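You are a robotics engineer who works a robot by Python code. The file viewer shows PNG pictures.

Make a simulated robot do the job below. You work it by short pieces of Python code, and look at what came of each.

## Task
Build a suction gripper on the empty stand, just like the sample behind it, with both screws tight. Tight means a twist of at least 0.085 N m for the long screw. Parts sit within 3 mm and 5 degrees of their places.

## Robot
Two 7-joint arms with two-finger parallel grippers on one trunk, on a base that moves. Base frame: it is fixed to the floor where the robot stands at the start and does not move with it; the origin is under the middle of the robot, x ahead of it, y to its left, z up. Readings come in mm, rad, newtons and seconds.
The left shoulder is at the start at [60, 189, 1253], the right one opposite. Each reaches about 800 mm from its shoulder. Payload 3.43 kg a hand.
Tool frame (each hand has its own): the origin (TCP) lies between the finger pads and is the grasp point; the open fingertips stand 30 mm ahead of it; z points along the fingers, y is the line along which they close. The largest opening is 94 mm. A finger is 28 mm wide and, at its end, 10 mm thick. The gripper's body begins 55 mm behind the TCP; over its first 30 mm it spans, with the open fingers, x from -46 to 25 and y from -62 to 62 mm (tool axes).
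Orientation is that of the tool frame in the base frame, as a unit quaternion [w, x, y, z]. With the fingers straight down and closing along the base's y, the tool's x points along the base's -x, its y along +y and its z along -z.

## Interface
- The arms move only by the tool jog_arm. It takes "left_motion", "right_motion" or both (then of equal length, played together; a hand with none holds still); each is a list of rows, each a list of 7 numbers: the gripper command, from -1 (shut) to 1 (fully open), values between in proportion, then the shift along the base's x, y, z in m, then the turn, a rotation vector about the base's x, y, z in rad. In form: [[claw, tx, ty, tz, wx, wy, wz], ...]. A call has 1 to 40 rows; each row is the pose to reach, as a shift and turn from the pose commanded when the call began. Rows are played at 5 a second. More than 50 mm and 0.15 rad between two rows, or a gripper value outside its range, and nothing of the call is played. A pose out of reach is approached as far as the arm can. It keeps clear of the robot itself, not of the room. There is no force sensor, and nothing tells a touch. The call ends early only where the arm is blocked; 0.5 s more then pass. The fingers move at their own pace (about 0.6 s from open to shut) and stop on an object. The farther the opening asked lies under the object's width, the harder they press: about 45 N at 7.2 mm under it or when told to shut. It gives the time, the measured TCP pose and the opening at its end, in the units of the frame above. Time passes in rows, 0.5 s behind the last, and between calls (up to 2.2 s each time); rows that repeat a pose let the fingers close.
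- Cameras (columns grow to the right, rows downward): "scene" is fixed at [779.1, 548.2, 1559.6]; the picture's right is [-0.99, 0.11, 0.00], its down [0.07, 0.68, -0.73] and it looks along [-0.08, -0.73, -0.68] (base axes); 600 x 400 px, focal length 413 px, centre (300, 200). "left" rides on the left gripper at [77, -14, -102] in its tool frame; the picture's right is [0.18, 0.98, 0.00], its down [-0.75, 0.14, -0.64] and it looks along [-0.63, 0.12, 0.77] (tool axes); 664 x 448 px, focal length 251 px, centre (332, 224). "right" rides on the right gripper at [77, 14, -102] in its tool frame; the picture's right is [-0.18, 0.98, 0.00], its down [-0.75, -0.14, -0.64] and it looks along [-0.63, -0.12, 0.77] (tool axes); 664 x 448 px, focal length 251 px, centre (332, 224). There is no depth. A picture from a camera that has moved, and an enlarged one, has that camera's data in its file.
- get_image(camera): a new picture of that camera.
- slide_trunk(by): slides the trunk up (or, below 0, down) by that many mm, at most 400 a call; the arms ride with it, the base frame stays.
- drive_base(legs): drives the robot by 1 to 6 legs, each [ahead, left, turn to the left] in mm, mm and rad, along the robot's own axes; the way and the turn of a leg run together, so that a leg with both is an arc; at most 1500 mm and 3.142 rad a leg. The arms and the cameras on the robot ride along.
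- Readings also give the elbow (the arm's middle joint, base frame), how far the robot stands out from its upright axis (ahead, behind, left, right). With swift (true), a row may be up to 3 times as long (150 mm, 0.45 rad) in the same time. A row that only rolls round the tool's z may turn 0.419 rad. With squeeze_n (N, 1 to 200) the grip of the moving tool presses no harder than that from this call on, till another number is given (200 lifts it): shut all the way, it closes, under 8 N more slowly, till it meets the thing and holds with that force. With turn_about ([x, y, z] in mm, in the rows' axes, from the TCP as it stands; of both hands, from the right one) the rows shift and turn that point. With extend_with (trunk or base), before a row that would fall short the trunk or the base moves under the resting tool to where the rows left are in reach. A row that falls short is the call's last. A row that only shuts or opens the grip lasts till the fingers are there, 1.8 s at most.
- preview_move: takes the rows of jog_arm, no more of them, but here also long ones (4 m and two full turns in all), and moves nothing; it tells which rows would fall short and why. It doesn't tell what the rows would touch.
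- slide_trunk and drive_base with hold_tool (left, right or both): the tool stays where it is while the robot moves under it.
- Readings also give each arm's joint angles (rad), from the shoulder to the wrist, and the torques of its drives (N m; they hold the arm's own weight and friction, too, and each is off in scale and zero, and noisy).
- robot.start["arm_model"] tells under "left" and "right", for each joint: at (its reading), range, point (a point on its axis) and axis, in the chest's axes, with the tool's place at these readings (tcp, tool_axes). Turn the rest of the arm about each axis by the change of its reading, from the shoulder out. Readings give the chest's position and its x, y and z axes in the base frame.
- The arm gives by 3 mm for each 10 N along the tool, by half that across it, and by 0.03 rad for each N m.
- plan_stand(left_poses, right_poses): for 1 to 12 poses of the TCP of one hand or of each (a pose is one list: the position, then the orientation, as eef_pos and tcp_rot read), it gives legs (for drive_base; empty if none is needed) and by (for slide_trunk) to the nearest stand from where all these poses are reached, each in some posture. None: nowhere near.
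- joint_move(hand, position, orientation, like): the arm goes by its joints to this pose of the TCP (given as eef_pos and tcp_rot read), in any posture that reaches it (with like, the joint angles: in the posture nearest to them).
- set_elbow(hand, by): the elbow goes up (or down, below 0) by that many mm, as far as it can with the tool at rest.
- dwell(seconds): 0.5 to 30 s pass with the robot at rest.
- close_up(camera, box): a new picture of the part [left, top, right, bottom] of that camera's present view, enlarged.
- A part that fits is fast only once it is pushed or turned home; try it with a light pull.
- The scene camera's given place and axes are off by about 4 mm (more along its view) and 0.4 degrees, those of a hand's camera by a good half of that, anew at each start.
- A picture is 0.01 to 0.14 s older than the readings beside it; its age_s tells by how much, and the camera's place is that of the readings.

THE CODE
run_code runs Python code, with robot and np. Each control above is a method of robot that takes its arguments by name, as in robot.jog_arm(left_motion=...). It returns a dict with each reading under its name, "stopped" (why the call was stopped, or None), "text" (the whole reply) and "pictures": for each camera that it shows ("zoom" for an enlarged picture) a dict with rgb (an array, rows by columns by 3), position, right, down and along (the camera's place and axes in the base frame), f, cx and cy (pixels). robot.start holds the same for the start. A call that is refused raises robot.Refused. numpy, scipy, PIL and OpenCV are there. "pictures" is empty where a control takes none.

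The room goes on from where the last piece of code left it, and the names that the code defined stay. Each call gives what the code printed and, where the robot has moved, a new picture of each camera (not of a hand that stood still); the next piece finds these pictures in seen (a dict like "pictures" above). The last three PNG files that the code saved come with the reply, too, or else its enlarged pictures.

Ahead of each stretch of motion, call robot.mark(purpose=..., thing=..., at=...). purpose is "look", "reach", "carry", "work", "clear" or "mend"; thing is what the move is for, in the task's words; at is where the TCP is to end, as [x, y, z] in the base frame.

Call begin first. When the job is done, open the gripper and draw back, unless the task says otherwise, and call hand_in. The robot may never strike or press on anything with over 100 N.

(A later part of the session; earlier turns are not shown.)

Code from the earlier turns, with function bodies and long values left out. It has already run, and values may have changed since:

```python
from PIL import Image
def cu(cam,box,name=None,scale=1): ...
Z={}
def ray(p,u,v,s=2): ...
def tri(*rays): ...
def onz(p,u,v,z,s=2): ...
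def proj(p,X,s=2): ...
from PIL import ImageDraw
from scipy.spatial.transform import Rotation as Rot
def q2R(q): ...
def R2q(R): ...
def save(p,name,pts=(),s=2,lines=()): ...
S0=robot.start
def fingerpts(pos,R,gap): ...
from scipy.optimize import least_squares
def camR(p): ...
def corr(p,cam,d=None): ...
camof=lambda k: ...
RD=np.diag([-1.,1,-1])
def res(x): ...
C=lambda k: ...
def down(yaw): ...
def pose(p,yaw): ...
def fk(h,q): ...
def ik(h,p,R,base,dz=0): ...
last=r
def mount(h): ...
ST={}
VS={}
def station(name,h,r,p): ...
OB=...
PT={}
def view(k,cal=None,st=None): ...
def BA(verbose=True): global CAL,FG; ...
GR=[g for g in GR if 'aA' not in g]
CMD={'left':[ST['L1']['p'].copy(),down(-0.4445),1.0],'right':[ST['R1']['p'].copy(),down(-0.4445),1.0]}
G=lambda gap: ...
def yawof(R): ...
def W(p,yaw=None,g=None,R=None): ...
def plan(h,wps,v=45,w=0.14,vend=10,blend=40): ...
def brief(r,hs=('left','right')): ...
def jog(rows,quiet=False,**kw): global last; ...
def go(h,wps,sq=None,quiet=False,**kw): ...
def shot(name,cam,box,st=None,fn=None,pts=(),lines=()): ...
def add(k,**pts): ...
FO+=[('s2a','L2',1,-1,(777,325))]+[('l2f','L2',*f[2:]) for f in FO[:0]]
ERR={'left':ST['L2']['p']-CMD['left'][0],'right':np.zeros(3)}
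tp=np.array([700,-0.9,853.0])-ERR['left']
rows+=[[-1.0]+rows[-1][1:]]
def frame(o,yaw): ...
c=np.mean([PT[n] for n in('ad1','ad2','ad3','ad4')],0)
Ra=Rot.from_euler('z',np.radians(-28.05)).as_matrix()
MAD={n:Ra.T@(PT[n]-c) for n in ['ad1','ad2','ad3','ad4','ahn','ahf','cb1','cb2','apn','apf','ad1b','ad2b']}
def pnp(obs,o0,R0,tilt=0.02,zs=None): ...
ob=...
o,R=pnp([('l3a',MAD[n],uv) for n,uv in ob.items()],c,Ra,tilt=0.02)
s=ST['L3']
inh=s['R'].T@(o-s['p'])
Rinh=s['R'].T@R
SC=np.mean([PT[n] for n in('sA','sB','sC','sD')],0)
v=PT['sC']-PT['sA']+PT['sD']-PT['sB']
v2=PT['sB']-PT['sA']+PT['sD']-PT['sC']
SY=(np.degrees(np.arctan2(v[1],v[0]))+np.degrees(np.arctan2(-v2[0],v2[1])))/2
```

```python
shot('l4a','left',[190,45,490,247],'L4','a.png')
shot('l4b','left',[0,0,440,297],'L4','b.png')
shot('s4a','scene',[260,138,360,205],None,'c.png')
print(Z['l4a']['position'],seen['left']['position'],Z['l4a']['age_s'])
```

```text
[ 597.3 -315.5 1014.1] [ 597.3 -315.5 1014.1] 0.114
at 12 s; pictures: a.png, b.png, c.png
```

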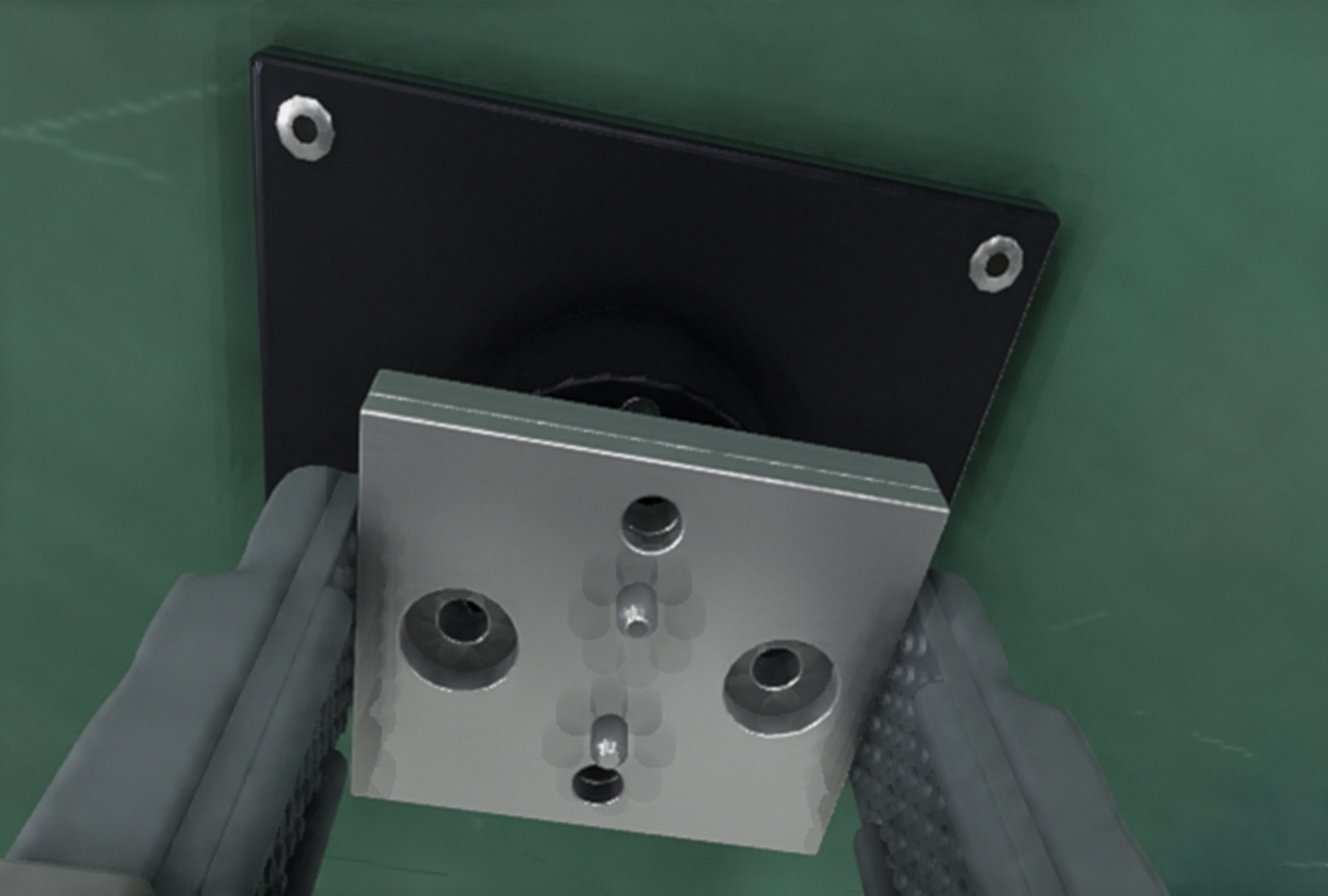

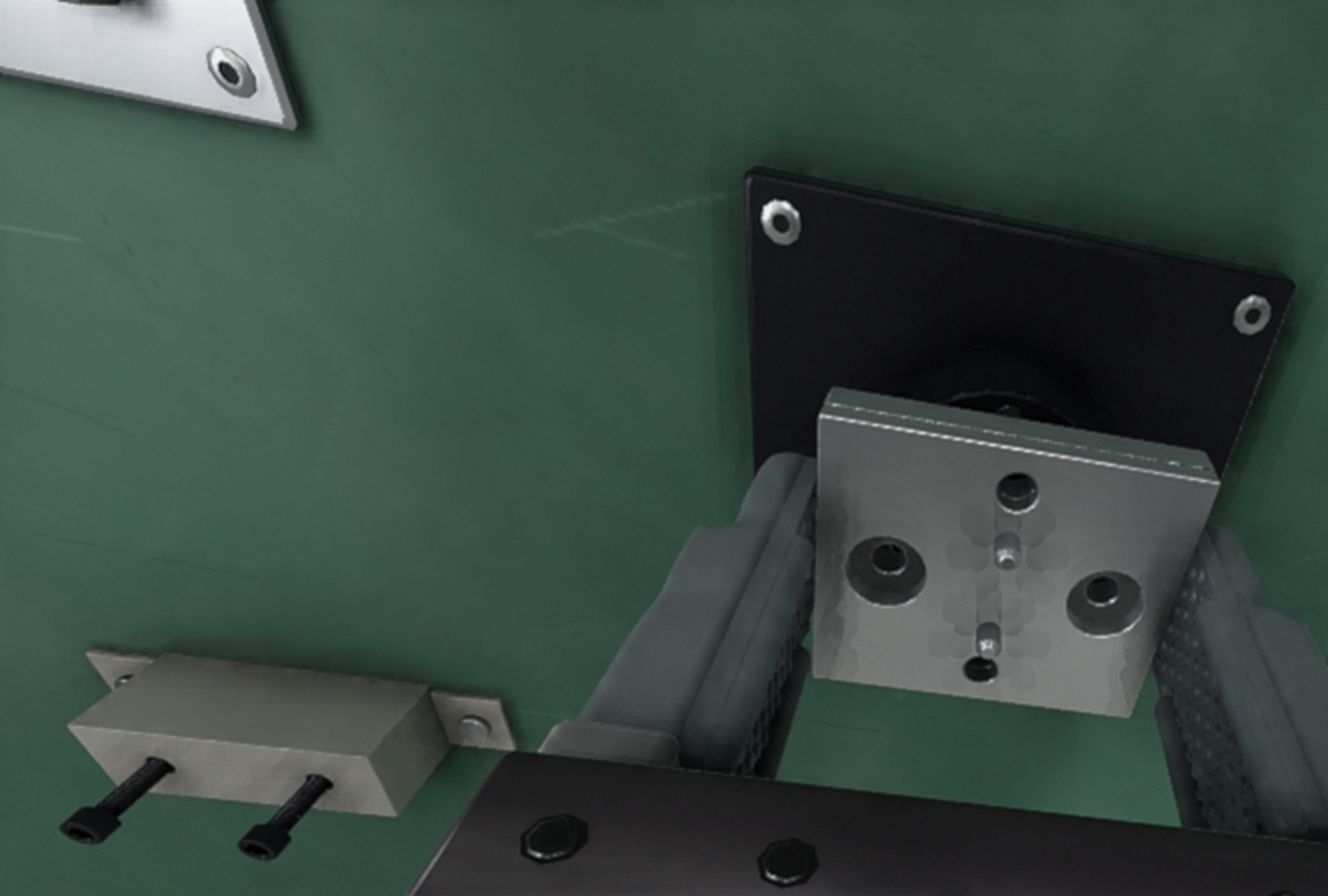

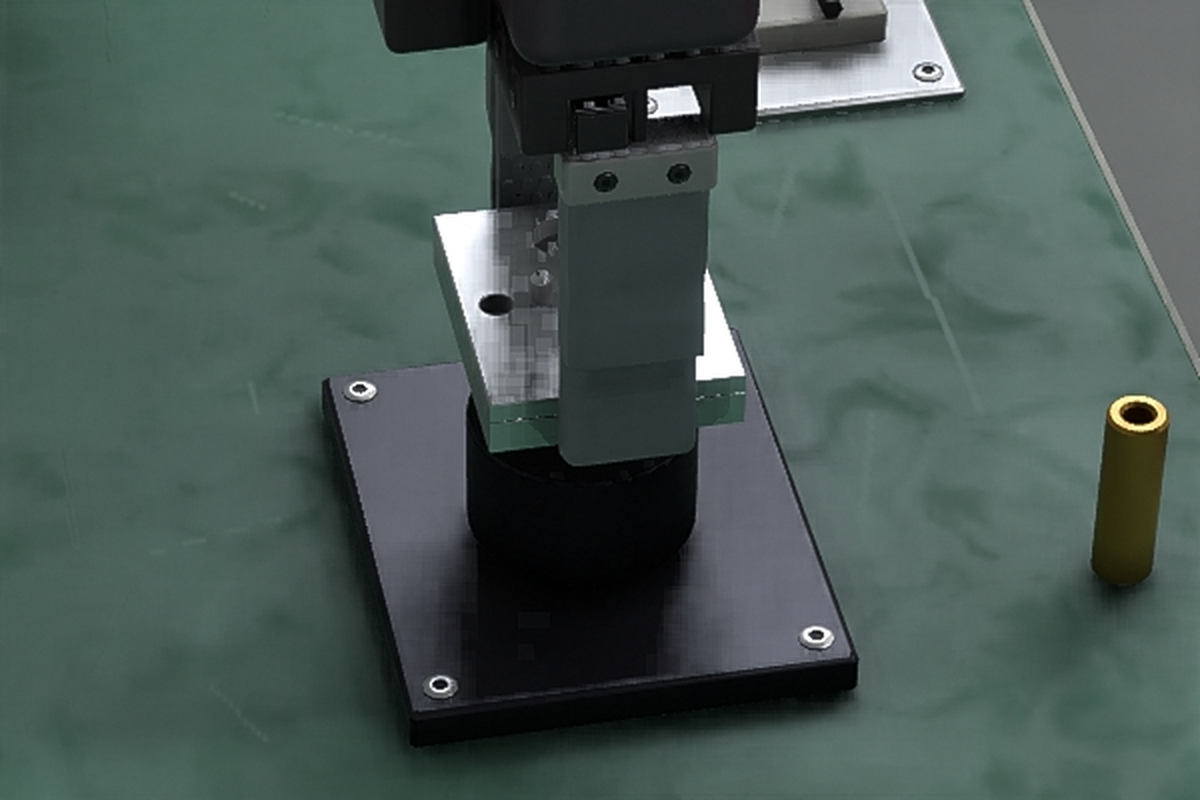

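```python
add('l4a',sA=(305,128),sB=(997,264))
add('l4b',kD=(229,71),sA=(780,222),sB=(1252,315),hA=(68,726),hB=(368,757),hD=(395,816),scr1=(82,833),scr2=(259,849))
add('s4a',sC=(360,389),sD=(440,684),sB=(816,636),kB=(928,70))
add('l4a',x4=(352,795),x3=(816,855),x2=(949,511),x2b=(927,464)); add('s4a',x4=(434,215),x3=(490,404),x2=(745,376),x2b=(744,421))
BA()
def standpose():
    global SC,SY,RS
    SC=np.mean([PT[n] for n in('sA','sB','sC','sD')],0); v=PT['sC']-PT['sA']+PT['sD']-PT['sB']; v2=PT['sB']-PT['sA']+PT['sD']-PT['sC']
    SY=(np.degrees(np.arctan2(v[1],v[0]))+np.degrees(np.arctan2(-v2[0],v2[1])))/2; RS=Rot.from_euler('z',np.radians(SY)).as_matrix(); print('stand',SC,SY)
standpose()
MAD=dict(ad1=(-27.72,-33.83,0),ad2=(-27.72,33.83,0),ad3=(27.72,33.83,0),ad4=(27.72,-33.83,0),ahn=(-20,0,0),ahf=(20,0,0),cb1=(0,-21,0),cb2=(0,21,0),apn=(-10,0,6.5),apf=(10,0,6.5),ad1b=(-27.9,-33.8,-12),ad2b=(-27.9,33.8,-12),ad3b=(27.9,33.8,-12))
ob=[('l4a',MAD[n],uv) for n,uv in dict(ad1=(362,410),ad2=(949,511),ad3=(816,855),ad4=(352,795),ahn=(652,523),cb1=(459,639),cb2=(780,688),apn=(637,628),ad1b=(381,368),ad2b=(927,464)).items()]
ob2=[('s4a',MAD[n],uv) for n,uv in dict(ad4=(434,215),ad3=(490,404),ad2=(745,376),ahf=(495,304),ad2b=(744,421),ad3b=(490,453)).items()]
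o,R=pnp(ob,np.array([674,-297,892.]),RS); o,R=pnp(ob+ob2,o,R)
print('offset in stand frame',RS.T@(o-SC))
for uv,sx in (((314,254),20),((492,232),-20)):
    print('pin',tri(ray(view('stand'),*uv),(SC+RS@[sx,0,0],np.array([0,0,1.]))))
for uv,sx in (((404,267),0),):
    print('top',tri(ray(view('stand'),*uv),(SC+RS@[sx,0,0],np.array([0,0,1.]))))
```

```text
cost 61.9 dof 255 outliers [('apn', 'r_pl', [0.3, 3.4]), ('apf', 'r_pl', [-0.5, 3.7]), ('ad1b', 'r_pl', [-1.3, -2.7])]
{'scene': [-1.7374, 4.4195, 4.5076, 0.002, -0.0062, -0.0], 'left': [-0.2011, -0.6841, 0.476, -0.0017, 0.0012, 0.0068], 'right': [-1.3242, 2.1211, 2.7993, -0.0032, 0.0026, -0.0008]} [13.6   1.17 29.76]
L0 [ 477.92  165.41 1036.26] [ 0.38  0.79 -0.86] [-0.56 -1.21  0.15] [-0.93 -0.39 -0.02] [ 0.61 -0.27  1.73]
R0 [ 322.54 -433.63 1083.7 ] [ 0.16  0.23 -0.1 ] [-0.27  0.08 -0.01] [-0.46 -0.96 -0.31] [ 0.21  0.35 -0.48]
L1 [ 868.86 -204.86 1035.63] [-0.36  0.76 -0.23] [ 1.82 -0.6  -0.33] [1.02 0.28 0.84] [-1.19 -0.07  0.42]
R1 [ 471.48 -678.6  1083.68] [ 0.22 -0.2  -0.18] [-0.24  0.04  1.22] [ 1.15  1.13 -0.28] [-0.28 -0.19 -0.4 ]
L2 [699.03  -0.83 897.25] [ 0.17 -0.17  0.05] [-0.05 -0.97  0.5 ] [-0.66  0.6  -1.74] [-0.34 -0.53 -0.4 ]
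L3 [699.66   0.73 851.43] [ 0.34  0.77 -0.63] [-0.34 -0.77  0.63] [-0.52 -0.25  1.12] [ 0.52  0.25 -1.12]
L4 [ 672.66 -295.38  911.46] [-0.46  1.18 -0.56] [-0.26  0.11  0.19] [0.02 0.93 0.76] [-0.06  0.13  0.25]
stand [ 673.82 -296.78  830.95] 4.7823950815393035
pnp rms px 1.16 o [ 673.54 -295.7   892.88] yaw 4.7 zaxis [-2.1 -0.5]
pnp rms px 1.24 o [ 673.53 -295.68  892.88] yaw 4.65 zaxis [-3.8  2.3]
offset in stand frame [-0.2   1.12 61.92]
pin (array([ 693.86, -295.12,  866.4 ]), array([0.11, 0.11]))
pin (array([ 653.93, -298.45,  866.49]), array([0.04, 0.04]))
top (array([ 673.78, -296.77,  859.61]), array([0.05, 0.05]))
at 12 s; pictures: none, as the robot has not moved
```

```python
import cv2
from scipy import ndimage as ndi
def boxat(cam,X,st=None,half=None):
    base=S0['pictures'][cam]; p=dict(base)
    if cam=='scene': p=corr(base,'scene')
    else:
        Z['_t']=base;VS['_t']=st;p=view('_t')
    u,v=proj(p,X,1); W_,H_=(600,400) if cam=='scene' else (664,448)
    hw=half or W_/12; hh=hw*H_/W_
    if not(4<u<W_-4 and 4<v<H_-4) or (np.array(X)-p['position'])@p['along']<10: return None
    u=np.clip(u,hw,W_-hw);v=np.clip(v,hh,H_-hh)
    return [int(round(u-hw)),int(round(v-hh)),int(round(u+hw)),int(round(v+hh))]
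def findbolt(p,X):
    u,v=proj(p,X,1); mm=p['f']/np.linalg.norm(X-p['position']); g=cv2.GaussianBlur(p['rgb'].astype(np.float32).mean(2),(0,0),0.7)
    r=int(9*mm); x0,y0=max(0,int(u)-r),max(0,int(v)-r); w=g[y0:int(v)+r,x0:int(u)+r]
    if w.size<50: return None
    best=None
    for th in (0.5,0.4,0.3):
        t=np.percentile(w,1)+th*(np.percentile(w,96)-np.percentile(w,1)); lab,n=ndi.label(w<t)
        for i in range(1,n+1):
            m=lab==i; a=m.sum()/mm**2
            if m[0].any() or m[-1].any() or m[:,0].any() or m[:,-1].any() or not 2.5<a<16: continue
            cy,cx=ndi.center_of_mass(m); c=np.array([x0+cx+.5,y0+cy+.5]); d=np.linalg.norm(c-[u,v])/mm
            if d<5 and (best is None or d<best[0]): best=(d,c)
        if best: return best[1]*2
    return None
NST=[10]
def locate(h,bolts=('sA','sB','sC','sD','kD','kB','mA','mB'),verbose=True):
    NST[0]+=1; s=('L' if h=='left' else 'R')+str(NST[0])
    p=robot.get_image(camera=h)['pictures'][h]; station(s,h,last,p); S=ST[s]
    S['R']=Rot.from_matrix([S['R1'],S['R2']]).mean().as_matrix(); obs=[]
    for b in bolts:
        bx=boxat(h,PT[b],s,half=80)
        if bx is None: continue
        k=s+b; shot(k,h,bx,s); uv=findbolt(view(k),PT[b])
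        if uv is not None: obs.append((k,b,uv))
    S['obs']=obs; refine(s,verbose); return s
def refine(s,verbose=True):
    S=ST[s]; p0=(S['p1']+S['p2'])/2; R0=Rot.from_matrix([S['R1'],S['R2']]).mean().as_matrix(); obs=S['obs']
    def f(x):
        st={s:(p0+x[:3],Rot.from_rotvec(x[3:]).as_matrix()@R0)}; r=[]
        for k,b,uv in obs:
            V=view(k,None,st); mm=2*V['f']/np.linalg.norm(PT[b]-V['position']); r+=list((proj(V,PT[b])-uv)/mm/0.12)
        return np.r_[r,x[:3]/0.6,x[3:]/0.0008]
    x=least_squares(f,np.zeros(6),x_scale=[1,1,1,.003,.003,.003],loss='soft_l1',f_scale=2)
    S['p']=p0+x.x[:3]; S['R']=Rot.from_rotvec(x.x[3:]).as_matrix()@R0
    if verbose: print(s,'TCP',S['p'],'(vs readings',x.x[:3],(1000*x.x[3:]).round(1),') yaw',round(yawof(S['R']),2),'tilt',(1000*S['R'][:2,2]).round(1),'-cmd',S['p']-CMD[S['h']][0],{o[1]:(0.12*x.fun[2*i:2*i+2]).round(2).tolist() for i,o in enumerate(obs)})
s=ST['L4']; HELD=(s['R'].T@(o-s['p']),s['R'].T@R); print('in hand',HELD[0])
def held(s,H=None):
    H=HELD if H is None else H; S=ST[s]; o=S['p']+S['R']@H[0]; R=S['R']@H[1]
    print('held in stand frame',RS.T@(o-SC*[1,1,0]),'yaw',round(np.degrees(np.arctan2(R[1,0],R[0,0]))-SY,2),'zaxis',(1000*(RS.T@R)[:2,2]).round(1)); return o,R
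def nudge(h,d,dyaw=0,g=None,rv=None,**kw):
    R=Rot.from_rotvec([0,0,np.radians(dyaw)] if rv is None else rv).as_matrix()@CMD[h][1]
    kw.setdefault('v',12);kw.setdefault('vend',4)
    return go(h,[W(CMD[h][0]+d,R=R,g=g)],**kw)
d=np.r_[SC[:2]-o[:2],880.5-o[2]]
r=nudge('left',d,0.13)
s=locate('left'); o,R=held(s)
```

```text
in hand [-0.9  -0.37 18.58]
t 12.9 stopped None
left pos [673.3, -296.3, 900.7] -cmd [-0.97  1.84  1.08] rot-cmd [1.8 4.1 1.8] yaw 5.04 gap 67.5 
   q [-0.592, 0.677, 0.712, 1.599, 0.017, 0.154, 1.107] tau [-0.71, -17.78, -11.03, -1.4, -0.02, 0.03, -0.02]
L11 TCP [ 672.9  -296.79  899.28] (vs readings [-0.2  -0.38 -1.  ] [  0.4   0.  -12.8] ) yaw 4.31 tilt [-3.3  2.2] -cmd [-1.37  1.35 -0.35] {'sB': [-0.06, 0.13], 'kD': [0.03, -0.11]}
held in stand frame [ -0.08  -0.26 880.69] yaw -0.37 zaxis [-3.6  0.2]
at 13 s; pictures: scene, left, 053_zoom.png, 054_zoom.png, 055_zoom.png
```

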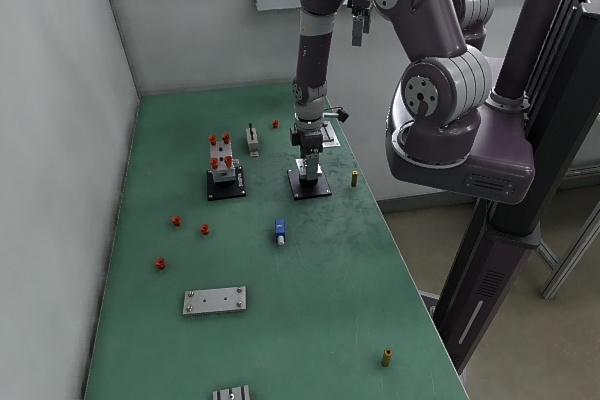

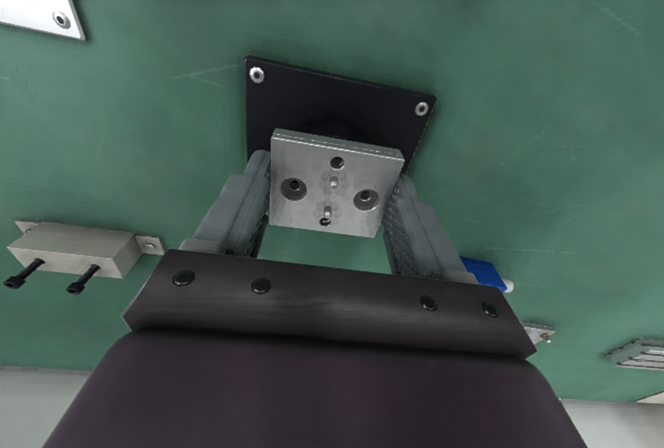

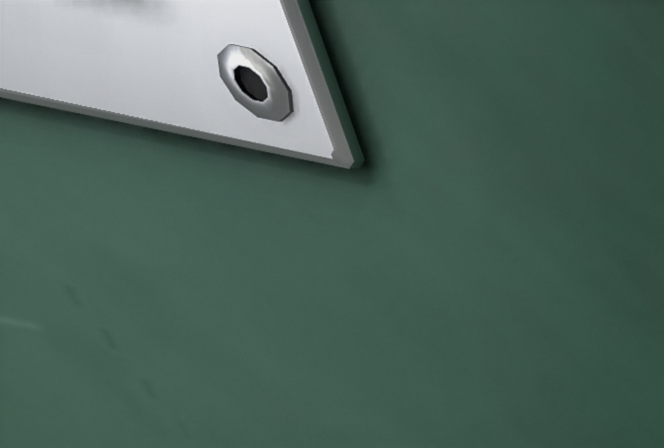

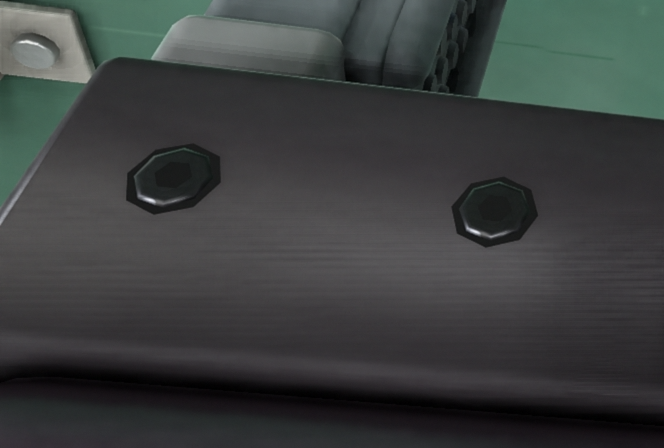

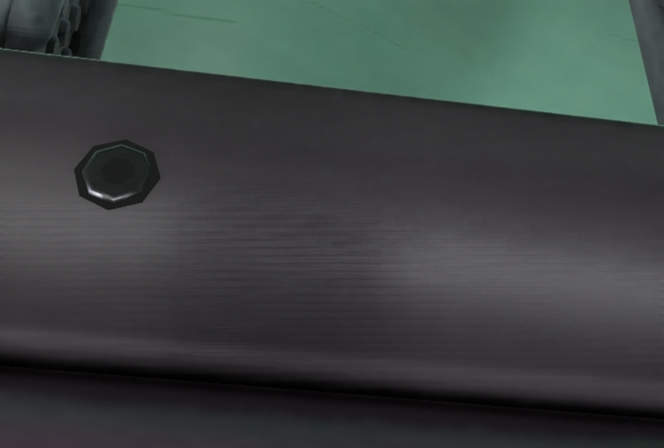

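```python
def findbolt(p,X):
    u,v=proj(p,X,1); mm=p['f']/np.linalg.norm(X-p['position']); g=cv2.GaussianBlur(p['rgb'].astype(np.float32).mean(2),(0,0),0.6)
    r=int(7*mm); x0,y0=max(0,int(u)-r),max(0,int(v)-r); w=g[y0:int(v)+r,x0:int(u)+r]
    if w.size<50: return None
    cand=[]
    for t in np.arange(30,140,8):
        lab,n=ndi.label(w<t)
        for i in range(1,n+1):
            m=lab==i; a=m.sum()/mm**2
            if m[0].any() or m[-1].any() or m[:,0].any() or m[:,-1].any() or not 3<a<16: continue
            cy,cx=ndi.center_of_mass(m); c=np.array([x0+cx+.5,y0+cy+.5]); d=np.linalg.norm(c-[u,v])/mm
            ring=ndi.binary_dilation(m,iterations=max(2,int(mm*1.2)))&~ndi.binary_dilation(m,iterations=1)
            con=np.median(w[ring])-np.median(w[m])
            if d<4 and con>35: cand.append((abs(t-np.median(w[m])-0.35*con),c))
    if not cand: return None
    return min(cand,key=lambda a:a[0])[1]*2
def tiles(obs,fn):
    ims=[]
    for k,b,uv in obs:
        u,v=uv/2; im=Image.fromarray(Z[k]['rgb']).crop((int(u)-50,int(v)-50,int(u)+50,int(v)+50)).resize((200,200),Image.LANCZOS); d=ImageDraw.Draw(im)
        a,c=(u-int(u)+50)*2,(v-int(v)+50)*2; d.line([a-5,c,a+5,c],fill='red'); d.line([a,c-5,a,c+5],fill='red'); d.text((2,2),b,fill='yellow'); ims.append(np.array(im))
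    Image.fromarray(np.hstack(ims) if ims else np.zeros((8,8,3),'uint8')).save(fn)
def locate(h,bolts=('sA','sB','sC','sD','kD','kB','mA','mB'),verbose=True,fn='t.png'):
    NST[0]+=1; s=('L' if h=='left' else 'R')+str(NST[0])
    p=robot.get_image(camera=h)['pictures'][h]; station(s,h,last,p); S=ST[s]
    S['R']=Rot.from_matrix([S['R1'],S['R2']]).mean().as_matrix(); obs=[]
    for b in bolts:
        Z['_t']=p;VS['_t']=s;u,v=proj(view('_t'),PT[b],1)
        if v>245 and 100<u<560: continue
        bx=boxat(h,PT[b],s,half=80)
        if bx is None: continue
        k=s+b; shot(k,h,bx,s); uv=findbolt(view(k),PT[b])
        if uv is not None: obs.append((k,b,uv))
    S['obs']=obs; refine(s,verbose)
    if fn: tiles(obs,fn)
    return s
s=locate('left'); o,R=held(s)
S=ST[s];print(S['p1'],S['p2'],yawof(S['R1']),yawof(S['R2']))
```

```text
L12 TCP [ 673.55 -296.42  899.47] (vs readings [ 0.45 -0.01 -0.81] [ 0.9 -0.1  0.3] ) yaw 5.06 tilt [-3.2  2.7] -cmd [-0.72  1.72 -0.16] {'sA': [-0.29, -0.05], 'sB': [0.08, 0.04], 'kD': [0.08, 0.0]}
held in stand frame [  0.6    0.07 880.88] yaw 0.38 zaxis [-3.8 -0.4]
[ 673.3 -296.3  900.7] [ 672.9  -296.51  899.85] 5.0435724738102135 5.048101806204037
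at 13 s; pictures: t.png
```

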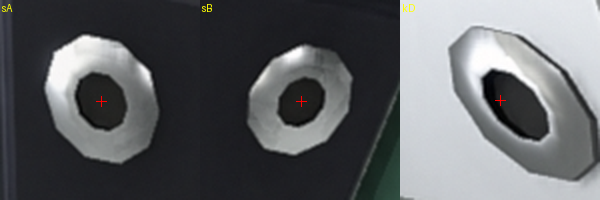

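```python
def circ(c,r,R=np.eye(3),n=40): return [np.array(c)+R@np.array([r*np.cos(a),r*np.sin(a),0]) for a in np.linspace(0,2*np.pi,n+1)]
def findbolt(p,X):
    u,v=proj(p,X,1); A=cv2.contourArea(np.float32([proj(p,x,1) for x in circ(X,1.7)])); mm=np.sqrt(A/np.pi)/1.7
    g=cv2.GaussianBlur(p['rgb'].astype(np.float32).mean(2),(0,0),0.6)
    r=int(8*mm); x0,y0=max(0,int(u)-r),max(0,int(v)-r); w=g[y0:int(v)+r,x0:int(u)+r]
    if w.size<50: return None
    cand=[]
    for t in np.arange(30,130,5):
        lab,n=ndi.label(w<t)
        for i in range(1,n+1):
            m=lab==i; a=m.sum()/A
            if not 0.6<a<1.5 or m[0].any() or m[-1].any() or m[:,0].any() or m[:,-1].any(): continue
            cy,cx=ndi.center_of_mass(m); c=np.array([x0+cx+.5,y0+cy+.5]); d=np.linalg.norm(c-[u,v])/mm
            ring=ndi.binary_dilation(m,iterations=max(2,int(mm*1.2)))&~ndi.binary_dilation(m,iterations=1)
            con=np.median(w[ring])-np.median(w[m])
            if d<4.5 and con>30: cand.append((abs(t-np.median(w[m])-0.35*con),c,a))
    if not cand: return None
    return min(cand,key=lambda a:a[0])[1]*2
s=locate('left'); o,R=held(s)
```

```text
L13 TCP [ 673.43 -296.51  900.09] (vs readings [ 0.33 -0.1  -0.18] [-0.1 -0.  -0.3] ) yaw 5.03 tilt [-3.2  1.7] -cmd [-0.84  1.64  0.47] {'sA': [0.03, 0.04], 'sB': [-0.03, 0.0], 'kD': [-0.0, -0.02]}
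held in stand frame [  0.47  -0.02 881.51] yaw 0.35 zaxis [-3.7  0.6]
at 13 s; pictures: t.png
```

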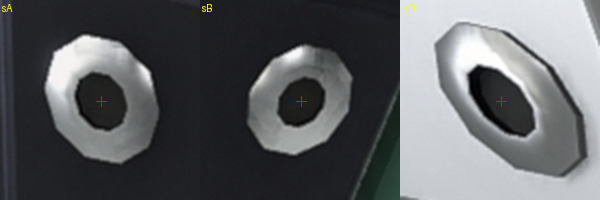

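```python
robot.mark(purpose='work',thing='adapter plate',at=[673,-297,890])
p0=CMD['left'][0].copy(); dxy=np.r_[SC[:2]-o[:2],0]
r=go('left',[W(p0+dxy+[0,0,-2],yawof(CMD['left'][1])-0.25),W(p0+dxy+[0,0,-14.5])],v=4,vend=2,blend=1)
s=locate('left'); o,R=held(s)
shot('l5a','left',[190,45,490,247],s,'a.png'); shot('s5a','scene',[260,138,360,205],None,'c.png')
```

```text
t 14.2 stopped None
left pos [674.2, -296.7, 891.8] -cmd [0.4  1.46 6.68] rot-cmd [-0.2  6.   4.2] yaw 4.93 gap 67.5 
   q [-0.592, 0.71, 0.714, 1.573, 0.035, 0.147, 1.087] tau [-1.51, -11.16, -7.21, -1.06, 0.0, -0.56, 0.09]
L14 TCP [ 672.95 -296.87  891.15] (vs readings [-1.12  0.14 -0.92] [ 0.3  0.1 -0.6] ) yaw 4.9 tilt [-5.3 -0.6] -cmd [-0.84  1.29  6.02] {'sA': [-0.02, 0.02], 'sB': [-0.01, 0.02], 'kD': [0.03, -0.05]}
held in stand frame [ -0.08  -0.39 872.56] yaw 0.22 zaxis [-1.4  2.8]
at 14 s; pictures: scene, left, t.png, a.png, c.png
```

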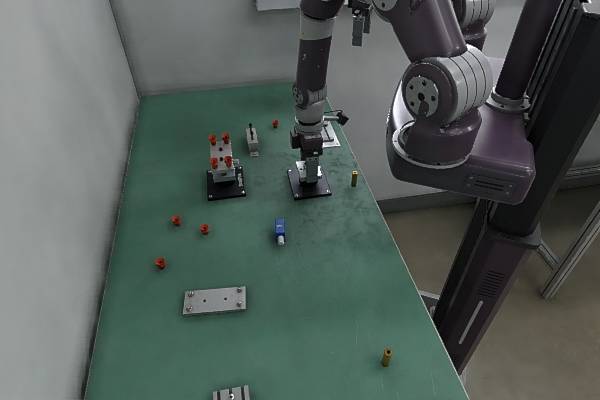

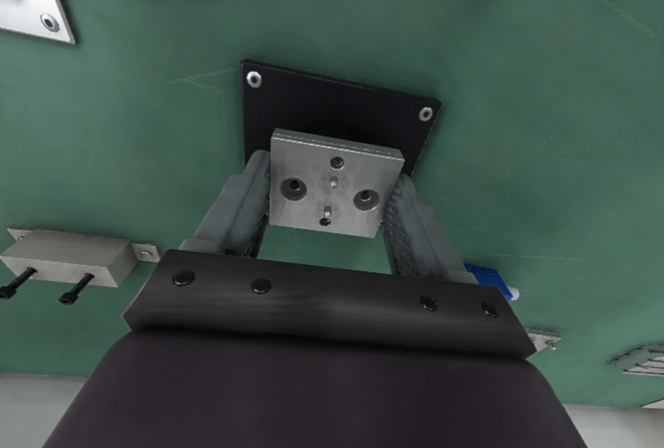

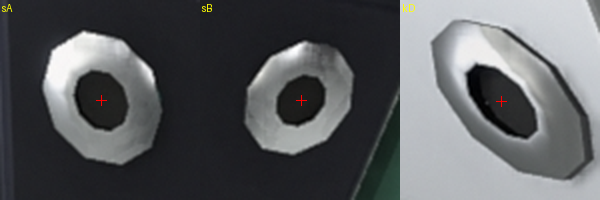

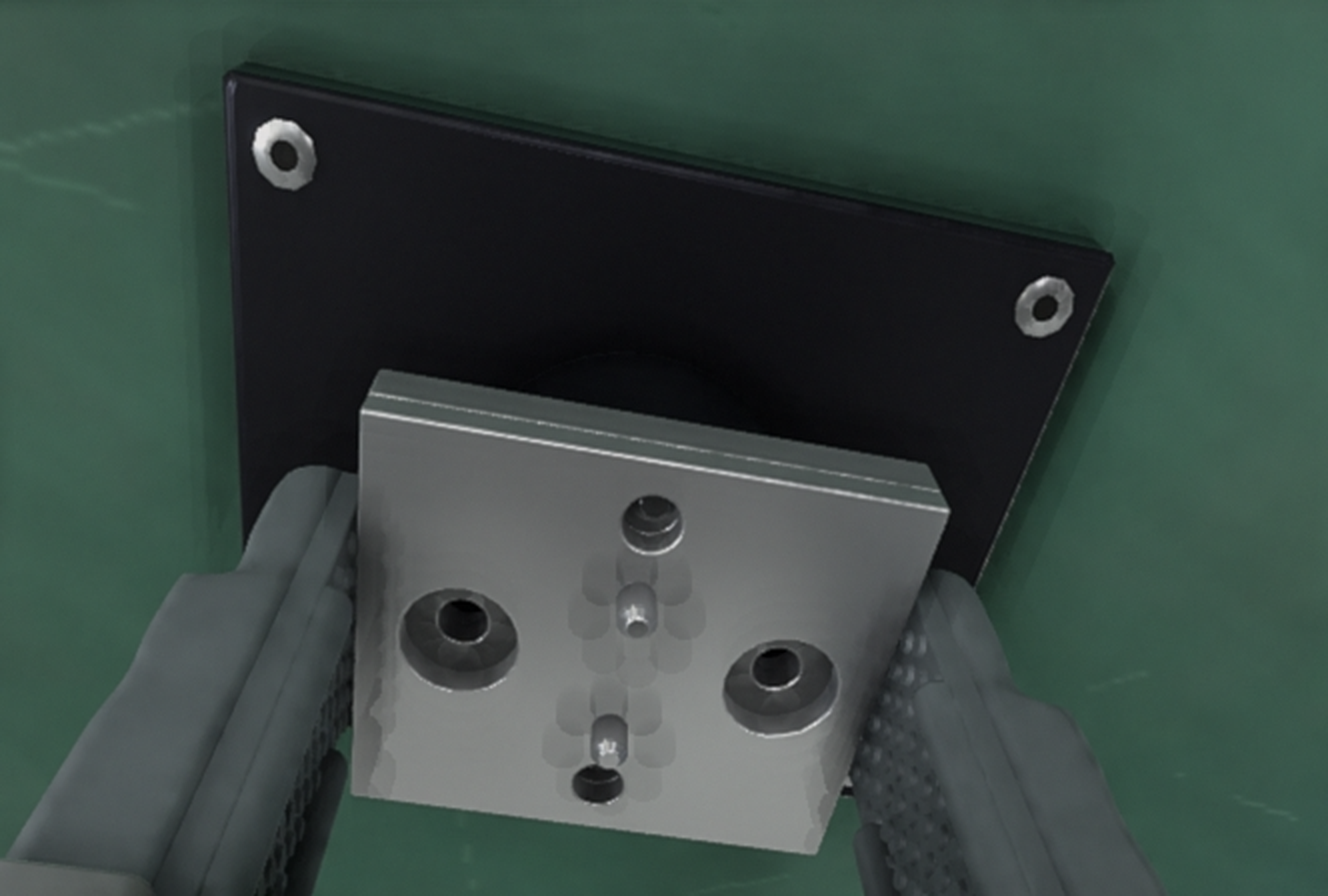

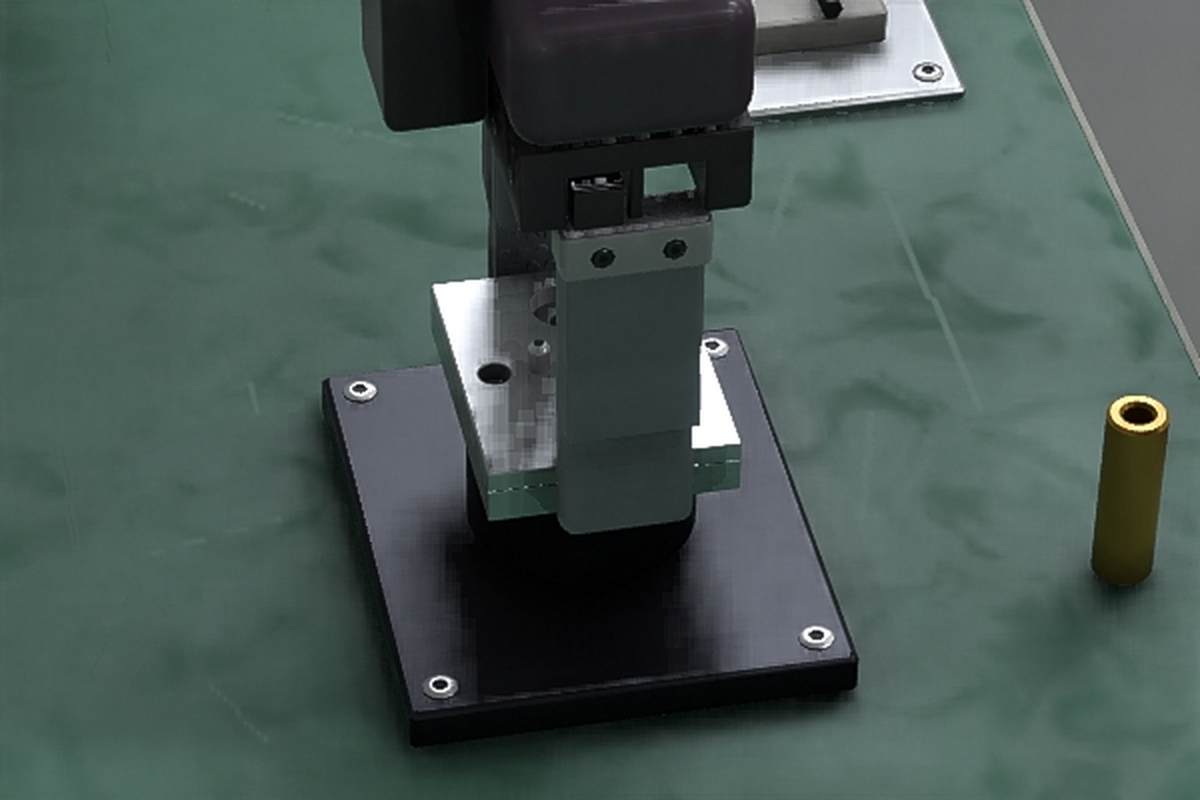

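```python
MC=np.mean([PT[n] for n in('mA','mB','mC','mD')],0); v=PT['mC']-PT['mA']+PT['mD']-PT['mB']; MY=np.degrees(np.arctan2(v[1],v[0])); RM=Rot.from_euler('z',np.radians(MY)).as_matrix(); print(MC,MY)
up=np.array([0,0,1.])
def zof(k,uv,c,R,xy):
    x,e=tri(ray(view(k),*uv),(c+R@[*xy,0],up)); return round(x[2],2),round(2*e[0],2)
print('sample adapter',zof('sample',(721,574),MC,RM,(-27.72,33.83)),zof('sample',(462,604),MC,RM,(27.72,33.83)),zof('l1a',(764,356),MC,RM,(-27.72,33.83)),zof('l1a',(412,495),MC,RM,(-27.72,-33.83)),zof('lsample',(332,351),MC,RM,(-27.72,33.83)))
print('mine',zof('s5a',(741,444),SC,RS,(-27.72,33.83)),zof('s5a',(488,474),SC,RS,(27.72,33.83)),zof('s5a',(432,285),SC,RS,(27.72,-33.83)))
for n in('pA','pB','pD','mcB','mcD'): print(n,RM.T@(PT[n]-MC*[1,1,0]))
print('screw heads',zof('sample',(556,358),MC,RM,(0,21)),zof('sample',(547,243),MC,RM,(0,-21)))
```

```text
[ 896.22 -318.01  830.95] 4.862780422896899
sample adapter (np.float64(872.38), np.float64(0.02)) (np.float64(872.82), np.float64(0.14)) (np.float64(872.37), np.float64(0.12)) (np.float64(872.2), np.float64(0.22)) (np.float64(872.98), np.float64(0.28))
mine (np.float64(872.99), np.float64(0.1)) (np.float64(873.37), np.float64(0.06)) (np.float64(872.99), np.float64(0.02))
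pA [-26.76 -61.44 918.79]
pB [-26.67  61.74 918.81]
pD [ 26.82  61.56 918.81]
mcB [-17.03  50.25 943.43]
mcD [ 17.06  49.87 943.25]
screw heads (np.float64(925.11), np.float64(0.0)) (np.float64(924.82), np.float64(0.1))
at 14 s; pictures: none, as the robot has not moved
```

```python
def onZ(k,uv,z): return onz(view(k),*uv,z)
for h in (852,854,856):
    print(h,[onZ('adapter',uv,h) for uv in [(208,50),(302,45),(313,186),(215,189)]])
print([onZ('adapter',uv,820.5) for uv in [(317,289),(219,295)]], onZ('l2b',(1162,234),820.5))
print('sample ej',[RM.T@(onZ('lsample',uv,872.5)-MC) for uv in [(232,365),(130,360)]])
robot.mark(purpose='clear',thing='adapter plate',at=[673,-297,935])
p0=CMD['left'][0].copy()
rows=[[-1,0,0,0.005,0,0,0],[G(82),0,0,0.005,0,0,0]]
r=jog({'left':rows},quiet=True)
robot.mark(purpose='reach',thing='vacuum ejector',at=[763,-116,866])
r=go('left',[W(p0+[0,0,55],g=G(82)),W([755,-135,935],-85,G(55)),W([763,-116,905],-91.5,G(50))],blend=30)
s=locate('left'); s6=s
shot('l6a','left',[220,75,440,224],s,'a.png'); shot('s6a','scene',[260,140,360,207],None,'c.png')
```

```text
852 [array([ 771.87, -138.78,  852.  ]), array([ 751. , -138.1,  852. ]), array([751.81, -95.57, 852.  ]), array([772.83, -96.94, 852.  ])]
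854 [array([ 771.9 , -136.82,  854.  ]), array([ 751.09, -136.14,  854.  ]), array([751.89, -93.73, 854.  ]), array([772.86, -95.1 , 854.  ])]
856 [array([ 771.92, -134.86,  856.  ]), array([ 751.17, -134.18,  856.  ]), array([751.97, -91.9 , 856.  ]), array([772.88, -93.26, 856.  ])]
[array([751.97, -93.83, 820.5 ]), array([773.5 , -94.38, 820.5 ])] [751.97 -94.32 820.5 ]
sample ej [array([-19.35,   8.25,  41.55]), array([-19.43, -12.41,  41.55])]
t 18.7 stopped None
left pos [762.0, -113.7, 905.7] -cmd [-1.   2.3  0.7] rot-cmd [-0.  -2.8  0.7] yaw -91.46 gap 50.2 
   q [0.049, 0.55, 0.826, 1.761, -0.234, 0.002, -0.965] tau [-0.76, -16.19, -9.25, -0.43, -0.03, 0.06, 0.06]
L15 TCP [ 762.06 -113.66  905.55] (vs readings [0. 0. 0.] [0. 0. 0.] ) yaw -91.42 tilt [ 1.8 -0.5] -cmd [-0.94  2.34  0.55] {}
at 19 s; pictures: scene, left, t.png, a.png, c.png
```

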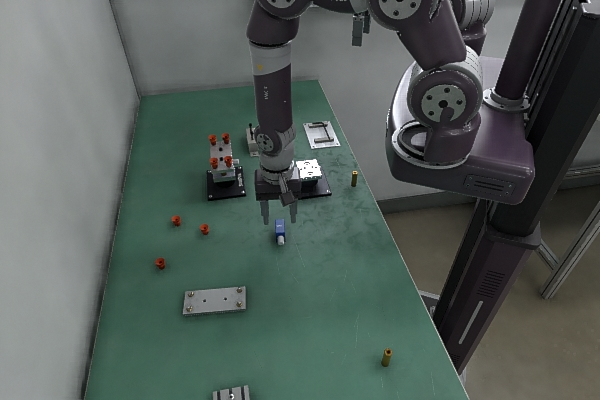

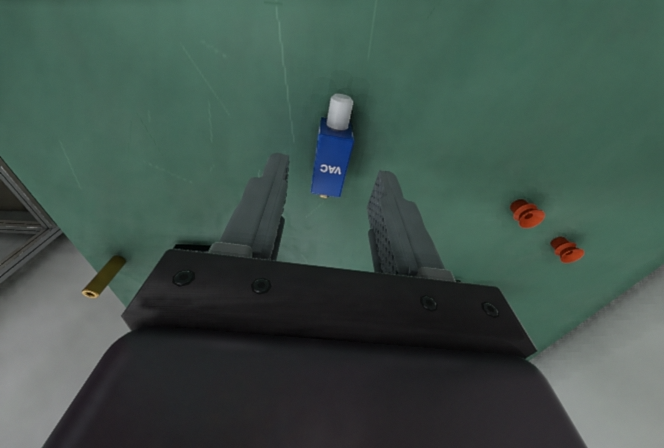

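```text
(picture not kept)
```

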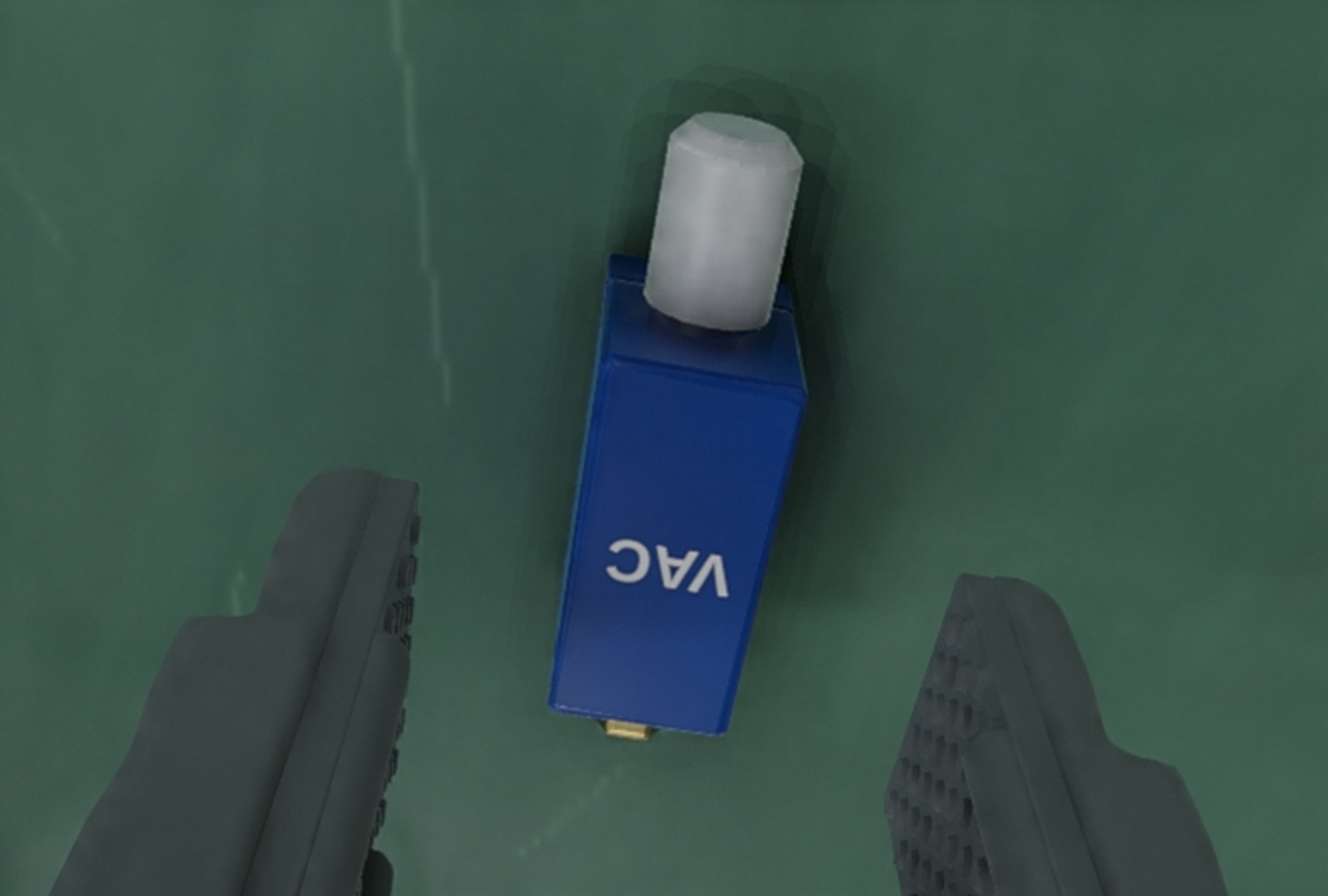

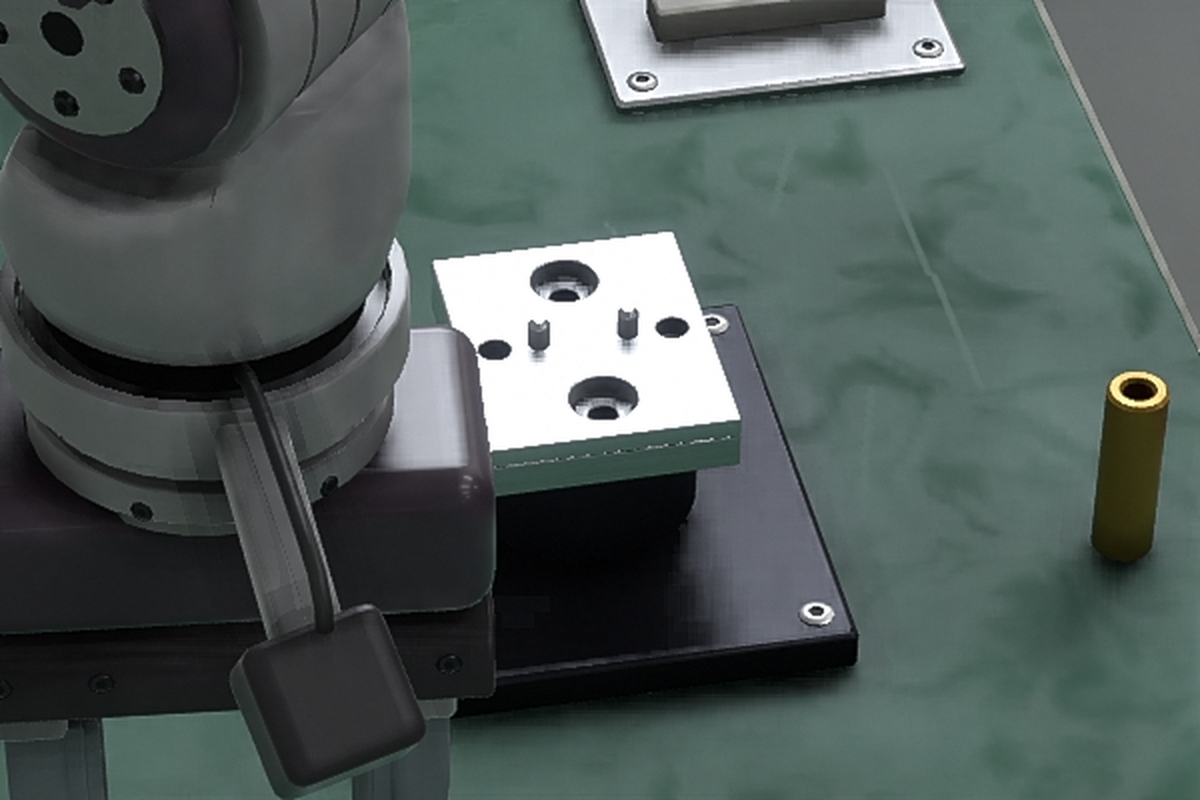

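```python
shot('l6b','left',[490,175,620,275],s6,'b.png'); shot('l6c','left',[60,230,180,311],s6,'a.png')
E={}
for n,a,b in [('nl',(313,186),(606,358)),('nr',(215,189),(806,392)),('fl',(302,45),(549,710)),('fr',(208,50),(727,736)),('nlb',(317,289),(610,255)),('tip',(269,305),(738,128))]:
    print(n,*tri(ray(view('adapter'),*a),ray(view('l6a'),*b)), onZ('l6a',b,854.5),onZ('adapter',a,854.5))
print(onZ('l6a',(610,255),820.5))
x,e=tri(ray(view('l1a'),493,398),ray(view('lsample'),30,383),ray(view('sample'),764,401)); print('sample tip',RM.T@(x-MC*[1,1,0]),e)
print('adapter',[RS.T@(onZ('s6a',uv,872.6)-SC) for uv in [(434,260),(673,232),(741,420),(494,349),(672,327),(565,281),(603,398)]])
```

```text
nl [752.04 -93.14 854.67] [0.13 0.13] [752.17 -93.22 854.5 ] [751.91 -93.27 854.5 ]
nr [772.8  -92.92 856.32] [0.09 0.09] [772.99 -93.57 854.5 ] [772.86 -94.64 854.5 ]
fl [ 750.9  -137.53  852.55] [0.13 0.13] [ 750.75 -136.22  854.5 ] [ 751.11 -135.65  854.5 ]
fr [ 772.15 -136.29  854.78] [0.3 0.3] [ 772.45 -136.68  854.5 ] [ 771.9  -136.33  854.5 ]
nlb [751.85 -93.56 820.8 ] [0.13 0.13] [751.29 -83.17 854.5 ] [753.31 -64.07 854.5 ]
tip [762.99 -73.47 839.79] [0.27 0.27] [761.54 -70.15 854.5 ] [763.62 -60.73 854.5 ]
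[751.72 -93.63 820.5 ]
sample tip [-41.33   0.75 892.27] [0.49 0.16 0.35]
adapter [array([ 27.14, -34.67,  41.65]), array([-27.72, -34.52,  41.65]), array([-27.96,  33.34,  41.65]), array([19.87, -0.83, 41.65]), array([-20.18,  -0.96,  41.65]), array([ -0.23, -21.59,  41.65]), array([-0.2 , 20.33, 41.65])]
at 19 s; pictures: b.png, a.png
```

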